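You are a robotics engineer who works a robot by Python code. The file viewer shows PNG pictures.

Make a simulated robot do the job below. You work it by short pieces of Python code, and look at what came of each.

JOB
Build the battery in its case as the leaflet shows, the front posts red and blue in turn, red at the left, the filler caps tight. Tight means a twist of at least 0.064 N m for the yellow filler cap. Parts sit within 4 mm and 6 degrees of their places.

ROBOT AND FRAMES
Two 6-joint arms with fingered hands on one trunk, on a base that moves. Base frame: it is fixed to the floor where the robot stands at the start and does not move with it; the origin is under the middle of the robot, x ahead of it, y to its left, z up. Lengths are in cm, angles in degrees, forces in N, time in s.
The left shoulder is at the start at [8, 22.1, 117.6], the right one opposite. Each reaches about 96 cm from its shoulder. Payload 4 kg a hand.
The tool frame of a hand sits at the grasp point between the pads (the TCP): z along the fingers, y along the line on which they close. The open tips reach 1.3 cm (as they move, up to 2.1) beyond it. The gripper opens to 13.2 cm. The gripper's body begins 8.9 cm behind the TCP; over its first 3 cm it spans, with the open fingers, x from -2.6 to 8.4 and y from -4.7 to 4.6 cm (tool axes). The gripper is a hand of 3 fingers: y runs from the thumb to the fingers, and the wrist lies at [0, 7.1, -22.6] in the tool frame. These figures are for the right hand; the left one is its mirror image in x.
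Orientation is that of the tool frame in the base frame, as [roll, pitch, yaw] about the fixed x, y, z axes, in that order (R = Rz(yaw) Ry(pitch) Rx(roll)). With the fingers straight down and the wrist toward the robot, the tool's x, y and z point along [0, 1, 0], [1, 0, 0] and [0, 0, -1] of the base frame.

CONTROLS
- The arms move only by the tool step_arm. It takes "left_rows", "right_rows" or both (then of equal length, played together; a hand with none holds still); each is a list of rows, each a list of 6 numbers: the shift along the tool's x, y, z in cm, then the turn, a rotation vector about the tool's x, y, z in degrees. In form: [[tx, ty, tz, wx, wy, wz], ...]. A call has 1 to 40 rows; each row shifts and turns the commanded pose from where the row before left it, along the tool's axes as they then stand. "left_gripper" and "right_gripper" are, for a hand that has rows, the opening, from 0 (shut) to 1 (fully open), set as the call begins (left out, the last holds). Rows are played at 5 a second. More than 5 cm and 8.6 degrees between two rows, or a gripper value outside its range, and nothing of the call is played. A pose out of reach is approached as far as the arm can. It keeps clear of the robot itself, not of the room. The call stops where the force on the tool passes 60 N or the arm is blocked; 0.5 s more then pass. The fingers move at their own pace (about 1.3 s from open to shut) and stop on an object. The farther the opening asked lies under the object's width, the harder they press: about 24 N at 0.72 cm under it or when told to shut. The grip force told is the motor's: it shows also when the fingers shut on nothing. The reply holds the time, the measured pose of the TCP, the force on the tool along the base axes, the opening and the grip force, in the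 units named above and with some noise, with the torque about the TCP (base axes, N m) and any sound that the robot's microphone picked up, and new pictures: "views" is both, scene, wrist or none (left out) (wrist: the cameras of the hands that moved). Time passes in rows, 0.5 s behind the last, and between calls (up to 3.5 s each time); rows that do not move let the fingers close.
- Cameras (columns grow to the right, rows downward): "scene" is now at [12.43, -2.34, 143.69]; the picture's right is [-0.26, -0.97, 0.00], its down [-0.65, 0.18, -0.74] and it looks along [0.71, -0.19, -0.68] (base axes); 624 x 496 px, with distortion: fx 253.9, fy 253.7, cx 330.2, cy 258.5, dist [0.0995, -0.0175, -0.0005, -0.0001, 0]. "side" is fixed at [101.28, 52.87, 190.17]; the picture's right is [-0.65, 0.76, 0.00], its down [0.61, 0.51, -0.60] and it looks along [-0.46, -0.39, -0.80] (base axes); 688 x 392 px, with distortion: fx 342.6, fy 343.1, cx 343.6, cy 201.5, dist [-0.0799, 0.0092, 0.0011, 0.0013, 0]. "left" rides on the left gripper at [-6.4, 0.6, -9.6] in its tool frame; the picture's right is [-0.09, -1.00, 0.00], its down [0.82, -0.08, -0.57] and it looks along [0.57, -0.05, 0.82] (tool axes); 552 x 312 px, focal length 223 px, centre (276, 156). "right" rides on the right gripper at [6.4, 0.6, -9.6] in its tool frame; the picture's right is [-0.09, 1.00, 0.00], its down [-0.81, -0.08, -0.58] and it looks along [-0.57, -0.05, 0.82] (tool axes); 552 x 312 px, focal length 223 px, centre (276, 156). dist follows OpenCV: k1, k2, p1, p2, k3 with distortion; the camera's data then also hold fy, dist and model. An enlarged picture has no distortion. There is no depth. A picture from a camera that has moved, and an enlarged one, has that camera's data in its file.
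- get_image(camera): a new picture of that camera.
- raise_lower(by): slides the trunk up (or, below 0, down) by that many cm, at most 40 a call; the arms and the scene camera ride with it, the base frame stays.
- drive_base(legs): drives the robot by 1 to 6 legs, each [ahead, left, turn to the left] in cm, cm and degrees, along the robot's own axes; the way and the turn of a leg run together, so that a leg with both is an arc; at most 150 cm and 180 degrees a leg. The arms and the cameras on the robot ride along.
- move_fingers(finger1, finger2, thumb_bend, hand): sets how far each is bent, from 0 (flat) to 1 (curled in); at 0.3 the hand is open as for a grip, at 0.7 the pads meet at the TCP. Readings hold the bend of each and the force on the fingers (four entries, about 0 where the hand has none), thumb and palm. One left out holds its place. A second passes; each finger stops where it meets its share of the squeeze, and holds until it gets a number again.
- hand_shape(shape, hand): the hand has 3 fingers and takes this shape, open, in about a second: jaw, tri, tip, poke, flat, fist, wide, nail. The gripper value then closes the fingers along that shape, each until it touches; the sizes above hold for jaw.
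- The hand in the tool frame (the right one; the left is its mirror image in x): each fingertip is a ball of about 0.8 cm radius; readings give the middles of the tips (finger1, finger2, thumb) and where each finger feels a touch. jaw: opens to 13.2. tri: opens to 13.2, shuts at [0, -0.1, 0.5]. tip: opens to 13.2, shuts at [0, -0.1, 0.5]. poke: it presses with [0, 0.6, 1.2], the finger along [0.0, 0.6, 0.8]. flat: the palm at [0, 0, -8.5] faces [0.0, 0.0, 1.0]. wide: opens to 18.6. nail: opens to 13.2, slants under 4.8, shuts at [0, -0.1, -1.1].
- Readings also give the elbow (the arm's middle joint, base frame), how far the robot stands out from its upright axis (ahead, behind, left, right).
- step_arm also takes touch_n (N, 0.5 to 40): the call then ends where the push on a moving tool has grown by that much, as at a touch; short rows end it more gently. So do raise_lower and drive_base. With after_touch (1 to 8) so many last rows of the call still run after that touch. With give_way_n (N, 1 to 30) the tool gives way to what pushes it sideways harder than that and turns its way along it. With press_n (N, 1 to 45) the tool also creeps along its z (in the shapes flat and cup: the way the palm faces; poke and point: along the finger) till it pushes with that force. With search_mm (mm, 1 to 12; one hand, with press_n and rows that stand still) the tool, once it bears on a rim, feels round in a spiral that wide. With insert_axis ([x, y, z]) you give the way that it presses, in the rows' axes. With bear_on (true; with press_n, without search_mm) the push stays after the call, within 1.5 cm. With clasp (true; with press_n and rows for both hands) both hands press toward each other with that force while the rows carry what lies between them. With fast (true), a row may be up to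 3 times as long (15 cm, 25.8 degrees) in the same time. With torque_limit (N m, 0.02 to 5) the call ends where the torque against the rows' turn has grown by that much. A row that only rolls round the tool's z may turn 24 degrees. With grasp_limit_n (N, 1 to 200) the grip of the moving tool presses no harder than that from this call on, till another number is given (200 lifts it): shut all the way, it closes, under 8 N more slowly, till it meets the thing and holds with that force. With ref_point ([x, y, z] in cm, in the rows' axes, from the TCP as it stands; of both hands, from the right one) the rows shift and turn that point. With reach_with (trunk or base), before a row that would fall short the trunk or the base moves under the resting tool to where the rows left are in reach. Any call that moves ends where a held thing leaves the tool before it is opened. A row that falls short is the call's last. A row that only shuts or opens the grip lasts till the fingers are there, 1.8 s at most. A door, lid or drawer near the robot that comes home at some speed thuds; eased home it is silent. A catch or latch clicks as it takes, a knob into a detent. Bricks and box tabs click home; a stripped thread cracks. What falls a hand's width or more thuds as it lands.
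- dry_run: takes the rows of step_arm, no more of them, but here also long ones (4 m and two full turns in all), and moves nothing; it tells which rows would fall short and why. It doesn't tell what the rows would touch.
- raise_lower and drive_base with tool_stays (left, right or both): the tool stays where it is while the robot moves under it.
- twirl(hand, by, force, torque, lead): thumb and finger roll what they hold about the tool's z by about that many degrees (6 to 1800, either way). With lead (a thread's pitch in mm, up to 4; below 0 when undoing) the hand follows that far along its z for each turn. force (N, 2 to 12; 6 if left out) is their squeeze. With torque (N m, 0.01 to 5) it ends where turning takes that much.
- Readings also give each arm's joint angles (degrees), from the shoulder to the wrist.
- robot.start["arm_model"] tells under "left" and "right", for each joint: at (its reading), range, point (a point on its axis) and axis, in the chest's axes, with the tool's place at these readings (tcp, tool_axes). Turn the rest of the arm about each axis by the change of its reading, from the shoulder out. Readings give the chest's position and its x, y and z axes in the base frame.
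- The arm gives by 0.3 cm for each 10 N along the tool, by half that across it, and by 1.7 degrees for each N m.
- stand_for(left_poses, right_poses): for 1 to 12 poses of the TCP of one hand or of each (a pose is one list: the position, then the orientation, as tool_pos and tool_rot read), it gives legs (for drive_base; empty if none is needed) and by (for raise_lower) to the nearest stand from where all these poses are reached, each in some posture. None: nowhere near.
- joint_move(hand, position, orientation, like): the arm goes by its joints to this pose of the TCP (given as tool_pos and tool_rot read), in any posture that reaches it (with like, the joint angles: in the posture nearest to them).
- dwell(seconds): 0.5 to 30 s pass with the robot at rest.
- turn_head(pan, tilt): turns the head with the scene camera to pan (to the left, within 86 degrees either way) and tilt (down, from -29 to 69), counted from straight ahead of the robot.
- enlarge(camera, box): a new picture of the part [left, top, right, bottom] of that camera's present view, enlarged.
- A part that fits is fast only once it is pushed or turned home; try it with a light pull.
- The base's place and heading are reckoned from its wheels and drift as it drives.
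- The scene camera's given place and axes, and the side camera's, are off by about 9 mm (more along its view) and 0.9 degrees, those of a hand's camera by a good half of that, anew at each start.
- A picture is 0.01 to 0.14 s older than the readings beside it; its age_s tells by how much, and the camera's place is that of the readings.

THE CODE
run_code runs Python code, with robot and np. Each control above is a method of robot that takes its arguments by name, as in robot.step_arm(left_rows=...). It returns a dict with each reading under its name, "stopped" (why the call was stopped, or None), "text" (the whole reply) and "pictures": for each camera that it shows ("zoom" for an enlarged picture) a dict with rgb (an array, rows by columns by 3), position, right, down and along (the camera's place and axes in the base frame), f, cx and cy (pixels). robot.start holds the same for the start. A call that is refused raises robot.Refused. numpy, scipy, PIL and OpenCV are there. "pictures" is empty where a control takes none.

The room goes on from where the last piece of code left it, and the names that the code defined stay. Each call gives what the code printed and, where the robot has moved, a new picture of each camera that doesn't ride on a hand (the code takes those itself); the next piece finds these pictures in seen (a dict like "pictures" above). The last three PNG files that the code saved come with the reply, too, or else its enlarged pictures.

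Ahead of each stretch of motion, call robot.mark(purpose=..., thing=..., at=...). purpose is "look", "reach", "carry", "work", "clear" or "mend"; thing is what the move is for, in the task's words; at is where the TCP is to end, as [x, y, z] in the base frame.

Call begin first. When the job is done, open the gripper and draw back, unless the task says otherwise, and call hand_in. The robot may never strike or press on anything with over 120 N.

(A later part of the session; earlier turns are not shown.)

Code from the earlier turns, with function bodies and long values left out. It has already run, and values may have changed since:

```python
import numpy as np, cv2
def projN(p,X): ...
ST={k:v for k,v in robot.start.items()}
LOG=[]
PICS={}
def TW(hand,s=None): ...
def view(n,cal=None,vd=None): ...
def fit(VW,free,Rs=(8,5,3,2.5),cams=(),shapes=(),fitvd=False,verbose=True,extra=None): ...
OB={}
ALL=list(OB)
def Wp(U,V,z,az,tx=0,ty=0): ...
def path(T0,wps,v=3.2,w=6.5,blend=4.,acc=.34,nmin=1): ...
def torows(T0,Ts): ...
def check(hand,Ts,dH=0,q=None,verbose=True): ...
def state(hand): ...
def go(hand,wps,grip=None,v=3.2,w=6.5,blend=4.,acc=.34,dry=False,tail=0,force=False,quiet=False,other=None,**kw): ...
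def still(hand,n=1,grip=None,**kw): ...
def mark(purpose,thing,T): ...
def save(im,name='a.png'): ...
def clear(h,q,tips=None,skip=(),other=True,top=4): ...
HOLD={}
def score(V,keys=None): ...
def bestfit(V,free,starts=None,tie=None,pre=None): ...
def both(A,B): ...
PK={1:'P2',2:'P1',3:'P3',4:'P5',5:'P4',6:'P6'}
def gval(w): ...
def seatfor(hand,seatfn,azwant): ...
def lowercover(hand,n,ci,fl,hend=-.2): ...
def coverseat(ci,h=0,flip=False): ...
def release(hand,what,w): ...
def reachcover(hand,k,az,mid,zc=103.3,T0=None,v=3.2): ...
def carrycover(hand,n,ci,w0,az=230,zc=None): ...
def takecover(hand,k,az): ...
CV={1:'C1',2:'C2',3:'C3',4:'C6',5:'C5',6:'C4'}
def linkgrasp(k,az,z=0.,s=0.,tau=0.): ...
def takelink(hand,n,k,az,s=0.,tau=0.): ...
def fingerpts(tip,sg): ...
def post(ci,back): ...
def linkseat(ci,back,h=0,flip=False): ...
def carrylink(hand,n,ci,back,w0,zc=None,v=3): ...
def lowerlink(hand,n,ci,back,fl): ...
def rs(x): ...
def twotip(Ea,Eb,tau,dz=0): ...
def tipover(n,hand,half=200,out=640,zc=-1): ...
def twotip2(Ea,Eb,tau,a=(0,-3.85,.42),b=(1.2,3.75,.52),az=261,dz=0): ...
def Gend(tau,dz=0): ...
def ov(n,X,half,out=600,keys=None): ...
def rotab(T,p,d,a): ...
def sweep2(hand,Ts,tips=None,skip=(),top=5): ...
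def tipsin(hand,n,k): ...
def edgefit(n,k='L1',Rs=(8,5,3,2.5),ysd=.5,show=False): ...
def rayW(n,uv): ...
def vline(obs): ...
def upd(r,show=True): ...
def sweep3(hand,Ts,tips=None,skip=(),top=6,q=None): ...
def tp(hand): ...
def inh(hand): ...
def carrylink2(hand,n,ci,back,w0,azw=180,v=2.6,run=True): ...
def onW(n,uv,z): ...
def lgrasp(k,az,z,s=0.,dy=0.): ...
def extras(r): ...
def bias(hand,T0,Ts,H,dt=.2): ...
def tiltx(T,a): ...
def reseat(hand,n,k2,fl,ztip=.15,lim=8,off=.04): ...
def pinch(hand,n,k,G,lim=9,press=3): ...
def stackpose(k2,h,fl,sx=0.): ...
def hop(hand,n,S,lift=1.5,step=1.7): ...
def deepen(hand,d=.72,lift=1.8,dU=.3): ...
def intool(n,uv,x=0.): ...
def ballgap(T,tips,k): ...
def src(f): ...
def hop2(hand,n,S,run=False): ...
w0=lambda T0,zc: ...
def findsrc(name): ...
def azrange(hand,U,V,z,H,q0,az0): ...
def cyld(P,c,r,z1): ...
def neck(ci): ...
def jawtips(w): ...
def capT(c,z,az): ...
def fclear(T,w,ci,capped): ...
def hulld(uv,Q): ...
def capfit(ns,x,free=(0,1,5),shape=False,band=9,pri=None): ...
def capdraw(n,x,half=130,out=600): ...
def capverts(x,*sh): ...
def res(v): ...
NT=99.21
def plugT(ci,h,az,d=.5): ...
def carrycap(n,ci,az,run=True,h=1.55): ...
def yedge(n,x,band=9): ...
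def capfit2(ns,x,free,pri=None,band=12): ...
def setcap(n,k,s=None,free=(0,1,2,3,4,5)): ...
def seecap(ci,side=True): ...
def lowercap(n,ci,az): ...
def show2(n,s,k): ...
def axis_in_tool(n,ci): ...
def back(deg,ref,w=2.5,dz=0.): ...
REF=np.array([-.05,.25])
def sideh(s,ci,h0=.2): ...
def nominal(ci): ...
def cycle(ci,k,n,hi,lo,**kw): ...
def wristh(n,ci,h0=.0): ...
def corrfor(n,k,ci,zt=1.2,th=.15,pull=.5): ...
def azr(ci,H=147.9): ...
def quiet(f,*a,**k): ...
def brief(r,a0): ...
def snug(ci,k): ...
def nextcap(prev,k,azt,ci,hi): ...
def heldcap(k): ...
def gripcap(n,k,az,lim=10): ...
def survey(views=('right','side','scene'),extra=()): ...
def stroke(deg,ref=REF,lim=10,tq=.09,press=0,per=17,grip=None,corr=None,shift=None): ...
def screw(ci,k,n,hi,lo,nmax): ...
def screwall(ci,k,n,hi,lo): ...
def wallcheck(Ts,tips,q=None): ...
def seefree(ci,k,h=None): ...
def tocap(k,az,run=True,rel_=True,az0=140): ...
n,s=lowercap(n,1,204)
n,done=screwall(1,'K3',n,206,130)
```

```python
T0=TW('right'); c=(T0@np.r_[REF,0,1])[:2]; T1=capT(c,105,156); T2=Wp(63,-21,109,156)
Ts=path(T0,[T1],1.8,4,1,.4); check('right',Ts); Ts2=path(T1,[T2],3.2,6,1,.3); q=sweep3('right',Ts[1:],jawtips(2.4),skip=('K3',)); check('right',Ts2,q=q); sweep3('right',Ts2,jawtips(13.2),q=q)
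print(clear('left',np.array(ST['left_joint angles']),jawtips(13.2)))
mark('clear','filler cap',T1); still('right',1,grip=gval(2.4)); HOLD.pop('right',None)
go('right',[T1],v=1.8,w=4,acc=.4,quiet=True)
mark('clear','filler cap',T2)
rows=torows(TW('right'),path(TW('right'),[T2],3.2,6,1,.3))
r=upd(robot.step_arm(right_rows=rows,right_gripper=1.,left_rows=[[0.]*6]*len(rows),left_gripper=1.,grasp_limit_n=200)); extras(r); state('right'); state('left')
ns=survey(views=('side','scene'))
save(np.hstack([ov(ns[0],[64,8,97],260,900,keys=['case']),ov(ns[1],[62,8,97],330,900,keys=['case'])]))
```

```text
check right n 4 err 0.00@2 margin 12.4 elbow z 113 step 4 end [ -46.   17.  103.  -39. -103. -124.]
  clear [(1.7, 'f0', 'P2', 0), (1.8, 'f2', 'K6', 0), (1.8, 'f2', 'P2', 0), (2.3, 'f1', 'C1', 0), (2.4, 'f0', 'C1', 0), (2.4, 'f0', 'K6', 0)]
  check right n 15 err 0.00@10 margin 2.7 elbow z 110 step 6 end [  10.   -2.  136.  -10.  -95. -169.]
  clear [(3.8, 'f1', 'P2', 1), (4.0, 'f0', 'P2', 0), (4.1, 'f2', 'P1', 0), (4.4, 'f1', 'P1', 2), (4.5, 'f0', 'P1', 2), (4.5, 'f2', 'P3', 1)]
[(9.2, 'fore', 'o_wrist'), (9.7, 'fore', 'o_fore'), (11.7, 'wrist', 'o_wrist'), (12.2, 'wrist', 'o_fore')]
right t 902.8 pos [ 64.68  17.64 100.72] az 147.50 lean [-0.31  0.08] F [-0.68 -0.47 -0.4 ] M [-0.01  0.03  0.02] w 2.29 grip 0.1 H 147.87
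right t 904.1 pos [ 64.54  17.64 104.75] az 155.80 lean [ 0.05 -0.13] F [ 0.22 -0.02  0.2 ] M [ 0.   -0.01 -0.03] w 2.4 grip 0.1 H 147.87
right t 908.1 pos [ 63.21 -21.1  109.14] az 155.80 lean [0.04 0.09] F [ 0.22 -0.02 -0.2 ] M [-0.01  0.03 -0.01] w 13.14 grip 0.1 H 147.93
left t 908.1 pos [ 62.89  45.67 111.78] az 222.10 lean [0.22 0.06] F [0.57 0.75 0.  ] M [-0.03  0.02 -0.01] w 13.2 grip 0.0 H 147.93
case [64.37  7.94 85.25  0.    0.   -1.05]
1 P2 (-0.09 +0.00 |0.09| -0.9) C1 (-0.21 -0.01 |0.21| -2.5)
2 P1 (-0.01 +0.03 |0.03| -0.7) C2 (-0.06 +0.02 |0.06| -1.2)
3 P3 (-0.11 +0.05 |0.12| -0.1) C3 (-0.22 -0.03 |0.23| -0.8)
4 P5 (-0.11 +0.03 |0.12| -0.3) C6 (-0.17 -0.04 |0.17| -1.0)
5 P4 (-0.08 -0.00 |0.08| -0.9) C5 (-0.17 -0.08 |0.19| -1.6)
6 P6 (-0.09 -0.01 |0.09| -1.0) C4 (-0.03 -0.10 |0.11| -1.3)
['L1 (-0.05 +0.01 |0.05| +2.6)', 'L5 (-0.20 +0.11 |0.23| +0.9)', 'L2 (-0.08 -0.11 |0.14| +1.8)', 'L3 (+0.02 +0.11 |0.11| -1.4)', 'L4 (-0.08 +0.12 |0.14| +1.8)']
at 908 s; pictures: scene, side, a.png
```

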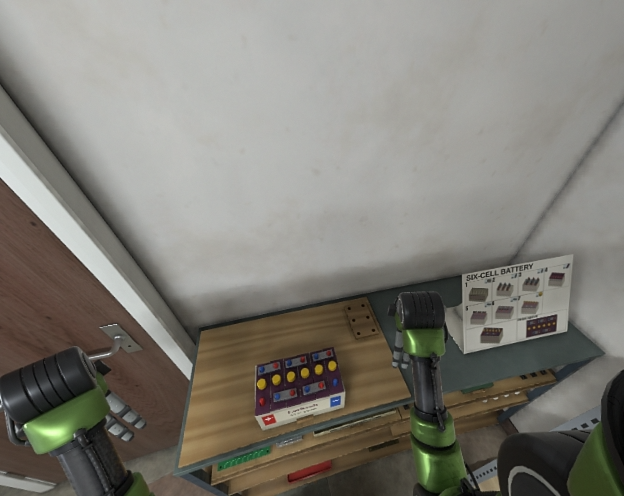

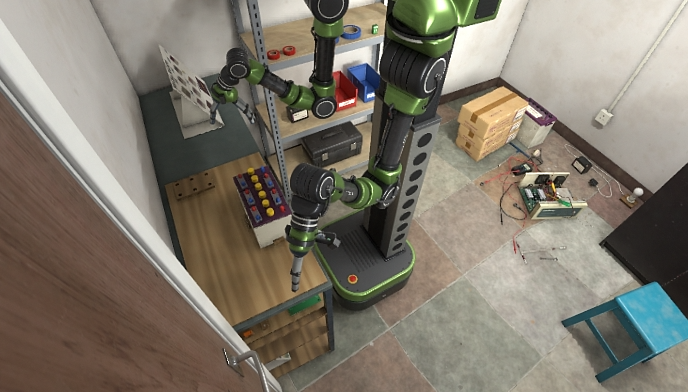

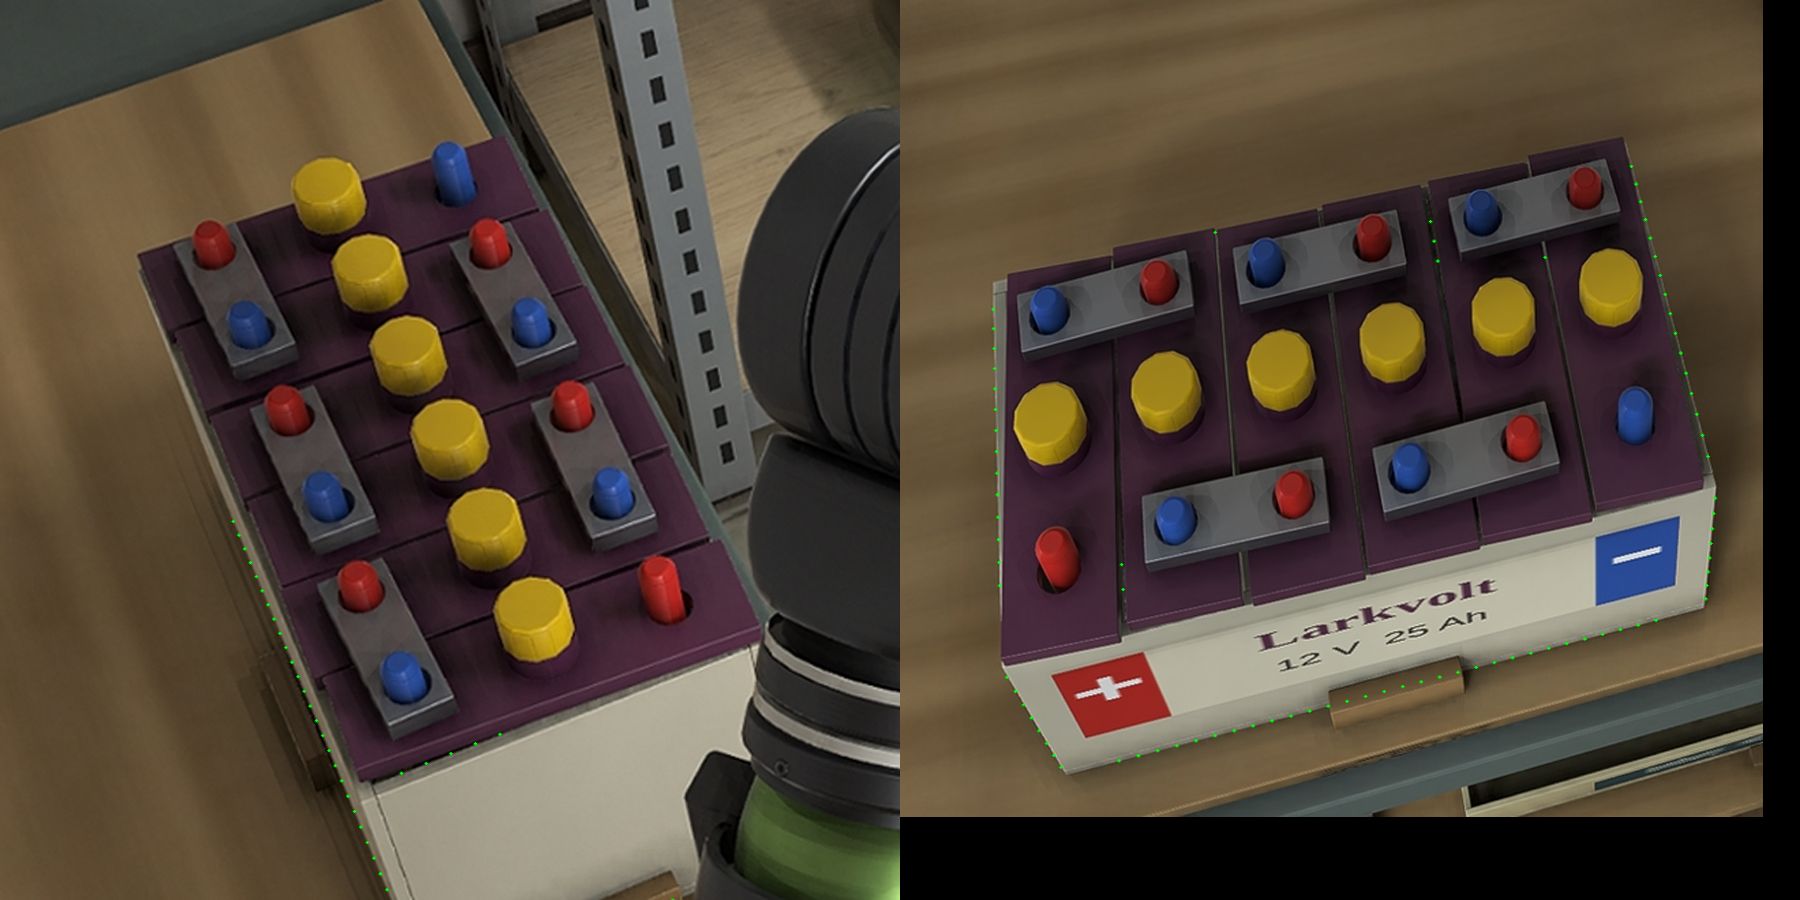

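```python
KC={6:'K4',5:'K1',4:'K5',3:'K2',2:'K6',1:'K3'}
for ci,k in KC.items(): OB[k]['x']=np.r_[neck(ci),NT-.05,0,0,0]
free={k:[0,1,2,3,4,5] for k in list(CV.values())+['L1','L2','L3','L4','L5']}; free.update({k:[0,1,2] for k in list(KC.values())+list(PK.values())})
quiet(bestfit,{m:ALL for m in ns},free)
for ci in range(1,7): print(ci,'pack z %.2f'%OB[PK[ci]]['x'][2],'cover z,tilt',OB[CV[ci]]['x'][2:5].round(2),'cap z %.2f off neck'%OB[KC[ci]]['x'][2],(OB[KC[ci]]['x'][:2]-neck(ci)).round(2))
print({k:OB[k]['x'][2:5].round(2).tolist() for k in('L1','L5','L2','L3','L4')})
print(LOG[-1]['stops so far'])
a=robot.enlarge(camera='scene',box=[455,248,585,358])['pictures']['zoom']['rgb']; b=robot.enlarge(camera='scene',box=[515,305,570,345])['pictures']['zoom']['rgb']
H_=760; save(np.hstack([cv2.resize(i,(int(i.shape[1]*H_/i.shape[0]),H_),interpolation=cv2.INTER_CUBIC) for i in(a,b)])[:,:1800])
```

```text
1 pack z 85.78 cover z,tilt [97.43  0.01  0.13] cap z 99.20 off neck [-0.02  0.01]
2 pack z 85.79 cover z,tilt [97.44  1.35  0.11] cap z 99.23 off neck [-0.03 -0.05]
3 pack z 85.79 cover z,tilt [97.45  0.86  0.18] cap z 99.24 off neck [-0.02 -0.01]
4 pack z 85.77 cover z,tilt [97.47  0.37 -0.23] cap z 99.24 off neck [-0.02  0.02]
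5 pack z 85.77 cover z,tilt [97.46  0.41  0.2 ] cap z 99.23 off neck [-0.02  0.01]
6 pack z 85.76 cover z,tilt [97.44  0.24 -0.  ] cap z 99.19 off neck [-0.01  0.02]
{'L1': [98.26, 0.46, 0.1], 'L5': [98.26, -0.11, 0.13], 'L2': [98.28, 0.2, -0.42], 'L3': [98.3, 2.93, 0.35], 'L4': [98.37, -7.96, -0.41]}
1, the hardest at 66 N
at 908 s; pictures: a.png
```

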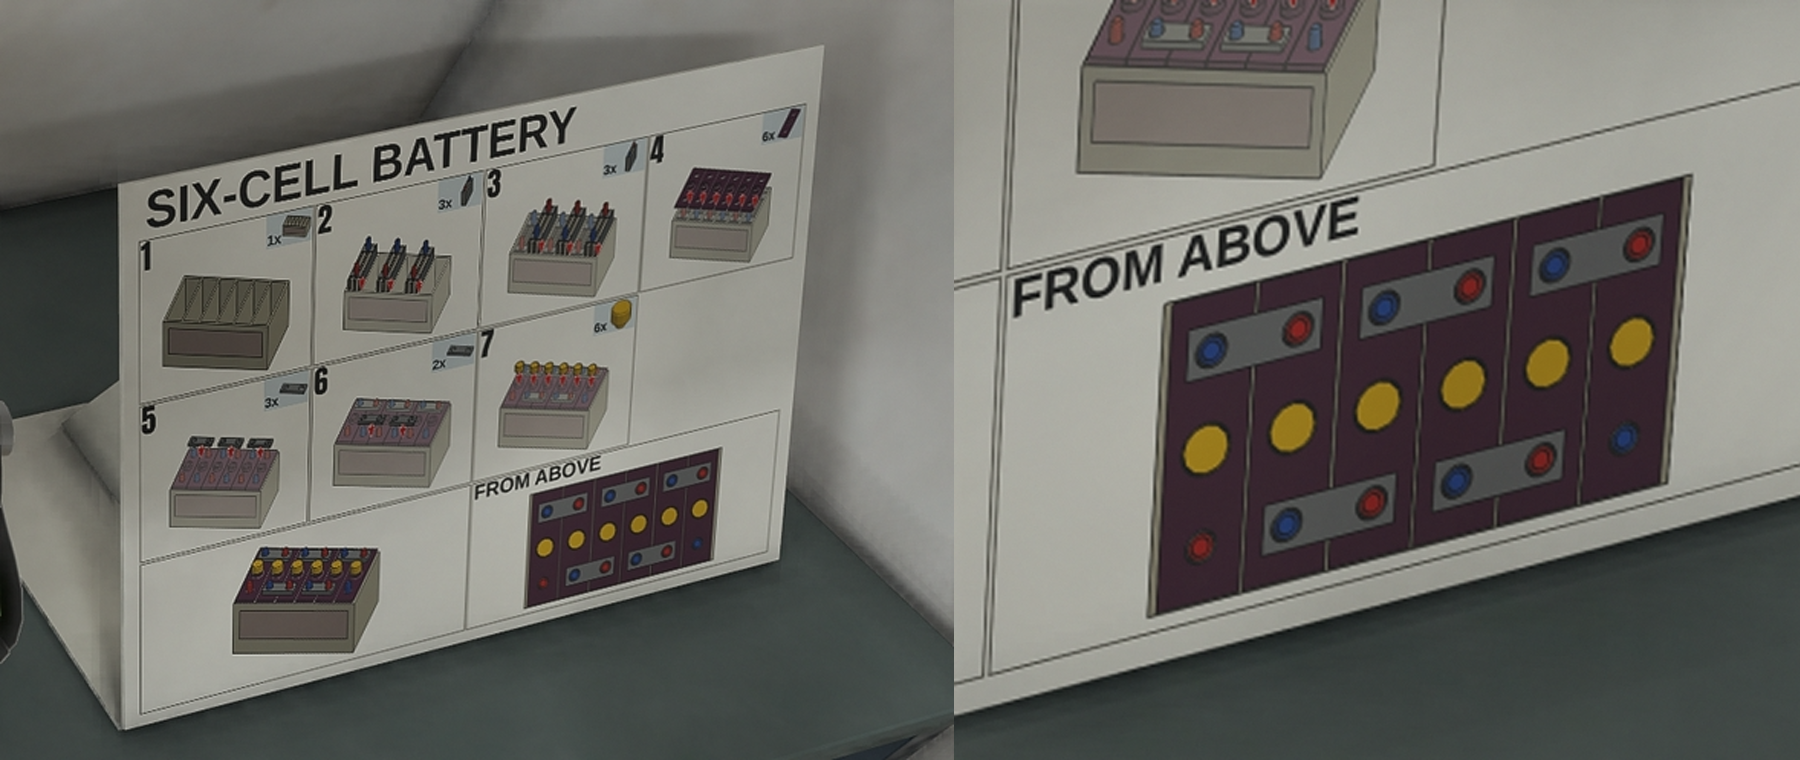

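```python
V={m:ALL for m in ns}
for k in('L4','L3'):
    xs=OB[k]['x'].copy(); print(k,'tilted',xs.round(2),'score %.0f'%score(V,[k]))
    OB[k]['x'][2:5]=[98.26,0,0]; fit(V,{k:[0,1,5]},Rs=(3,2.5,2),verbose=False); print('  flat',OB[k]['x'].round(2),'score %.0f'%score(V,[k]))
    sd,st=fit(V,{k:[0,1,2,3,4,5]},Rs=(2,1.5),verbose=False); print('  refit',OB[k]['x'].round(2),'score %.0f'%score(V,[k]),'sd roll %.1f'%sd[('o',k,3)])
    OB[k]['x'][2:5]=[98.26,0,0]; fit(V,{k:[0,1,5]},Rs=(3,2.5,2),verbose=False)
def raw(n,X,half,out=600):
    u,v=projN(view(n),np.array(X,float)); im=PICS[n]['rgb'][int(v-half):int(v+half),int(u-half):int(u+half)]
    return np.clip(cv2.resize(im,(out,out),interpolation=cv2.INTER_CUBIC)*1.4,0,255).astype(np.uint8)
X4=OB['L4']['x'][:3]+[0,0,.5]
save(np.vstack([np.hstack([raw(ns[0],X4,70),ov(ns[0],X4,70,600,keys=['L4']),raw(ns[0],OB['L3']['x'][:3]+[0,0,.5],70)]),np.hstack([raw(ns[1],X4,95),ov(ns[1],X4,95,600,keys=['L4']),raw(ns[1],OB['L3']['x'][:3]+[0,0,.5],95)])]))
```

```text
L4 tilted [ 59.93   4.14  98.37  -7.96  -0.41 -89.52] score 73
  flat [ 60.02   4.14  98.26   0.     0.   -89.3 ] score 69
  refit [ 60.03   4.13  98.27   0.22  -0.29 -89.35] score 69 sd roll 2.8
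L3 tilted [60.24 12.13 98.3   2.93  0.35 87.43] score 81
  flat [60.27 12.13 98.26  0.    0.   87.52] score 69
  refit [60.24 12.13 98.29  2.38  0.31 87.44] score 81 sd roll 2.4
at 908 s; pictures: a.png
```

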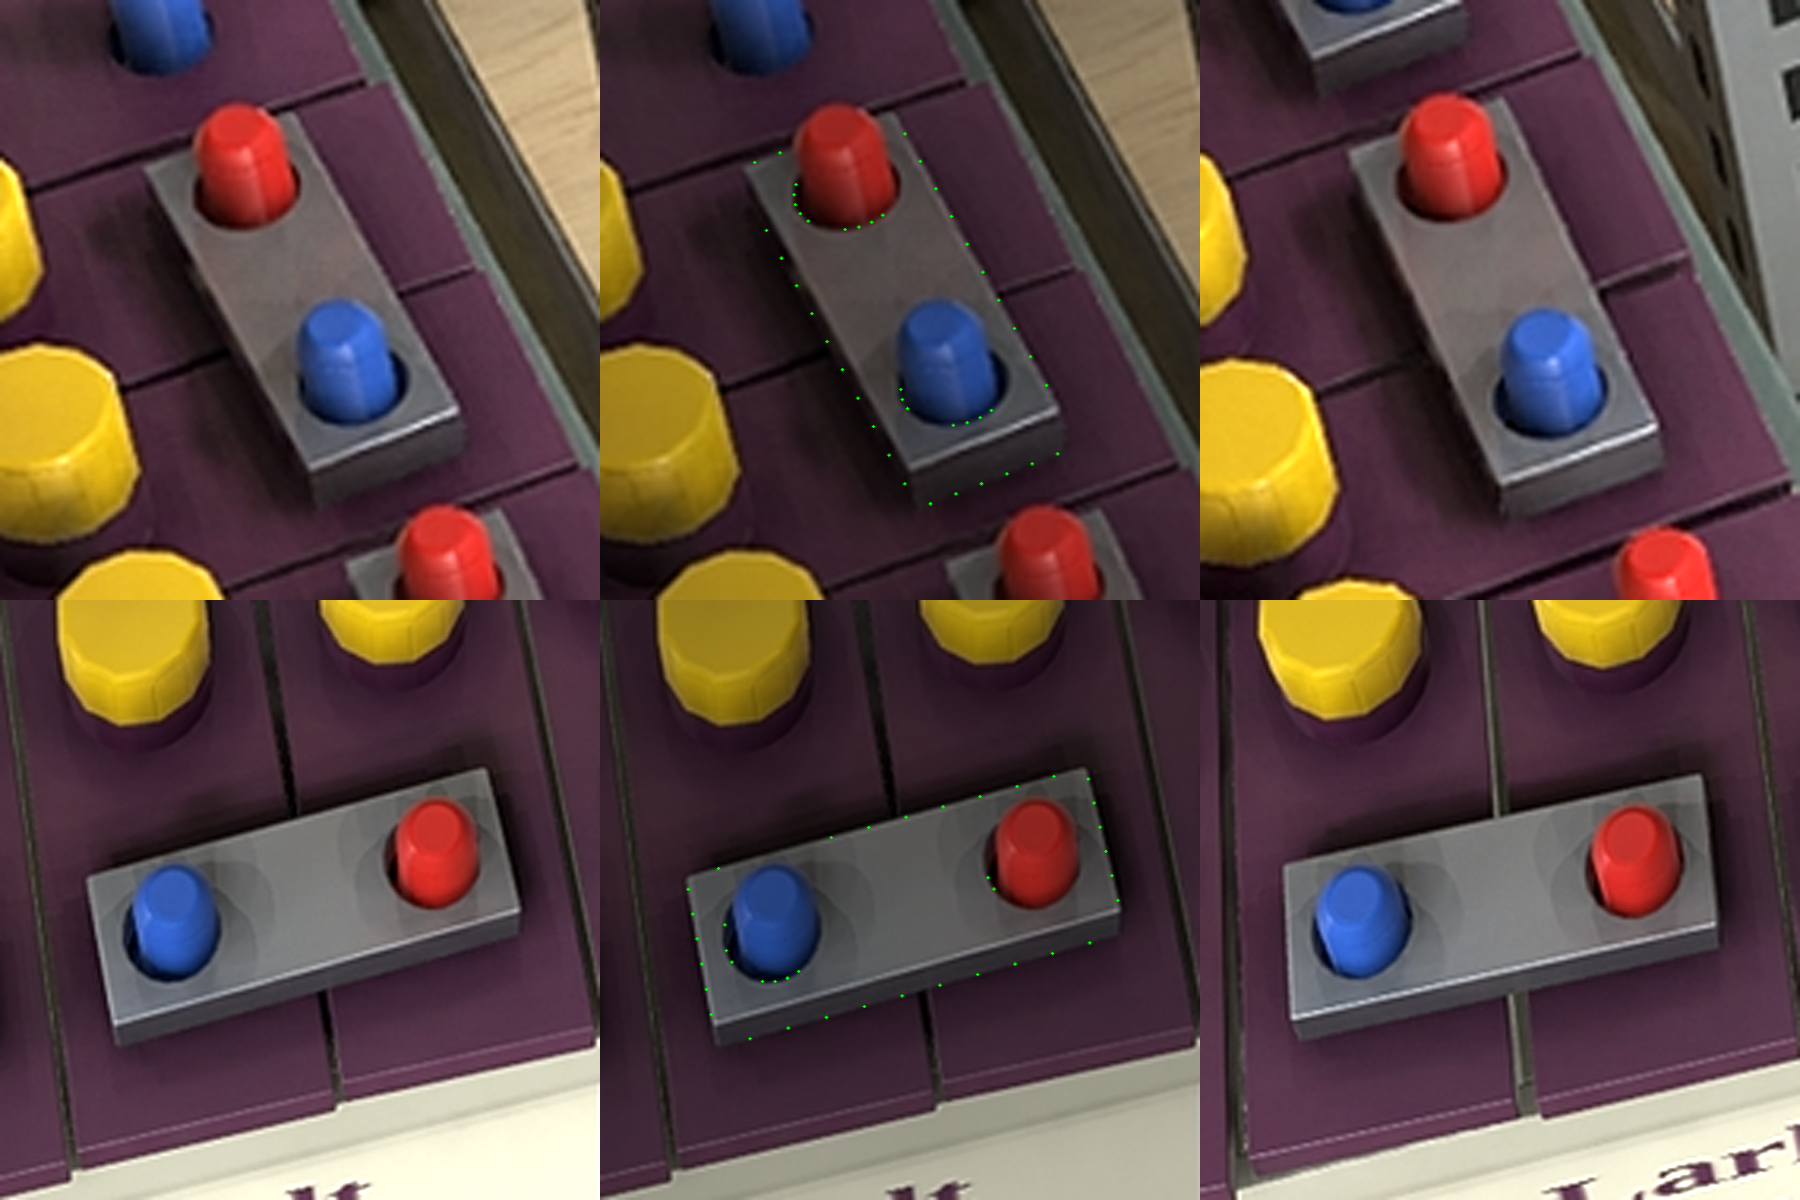

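Request:
hand_in()

```text
Handed in.
```

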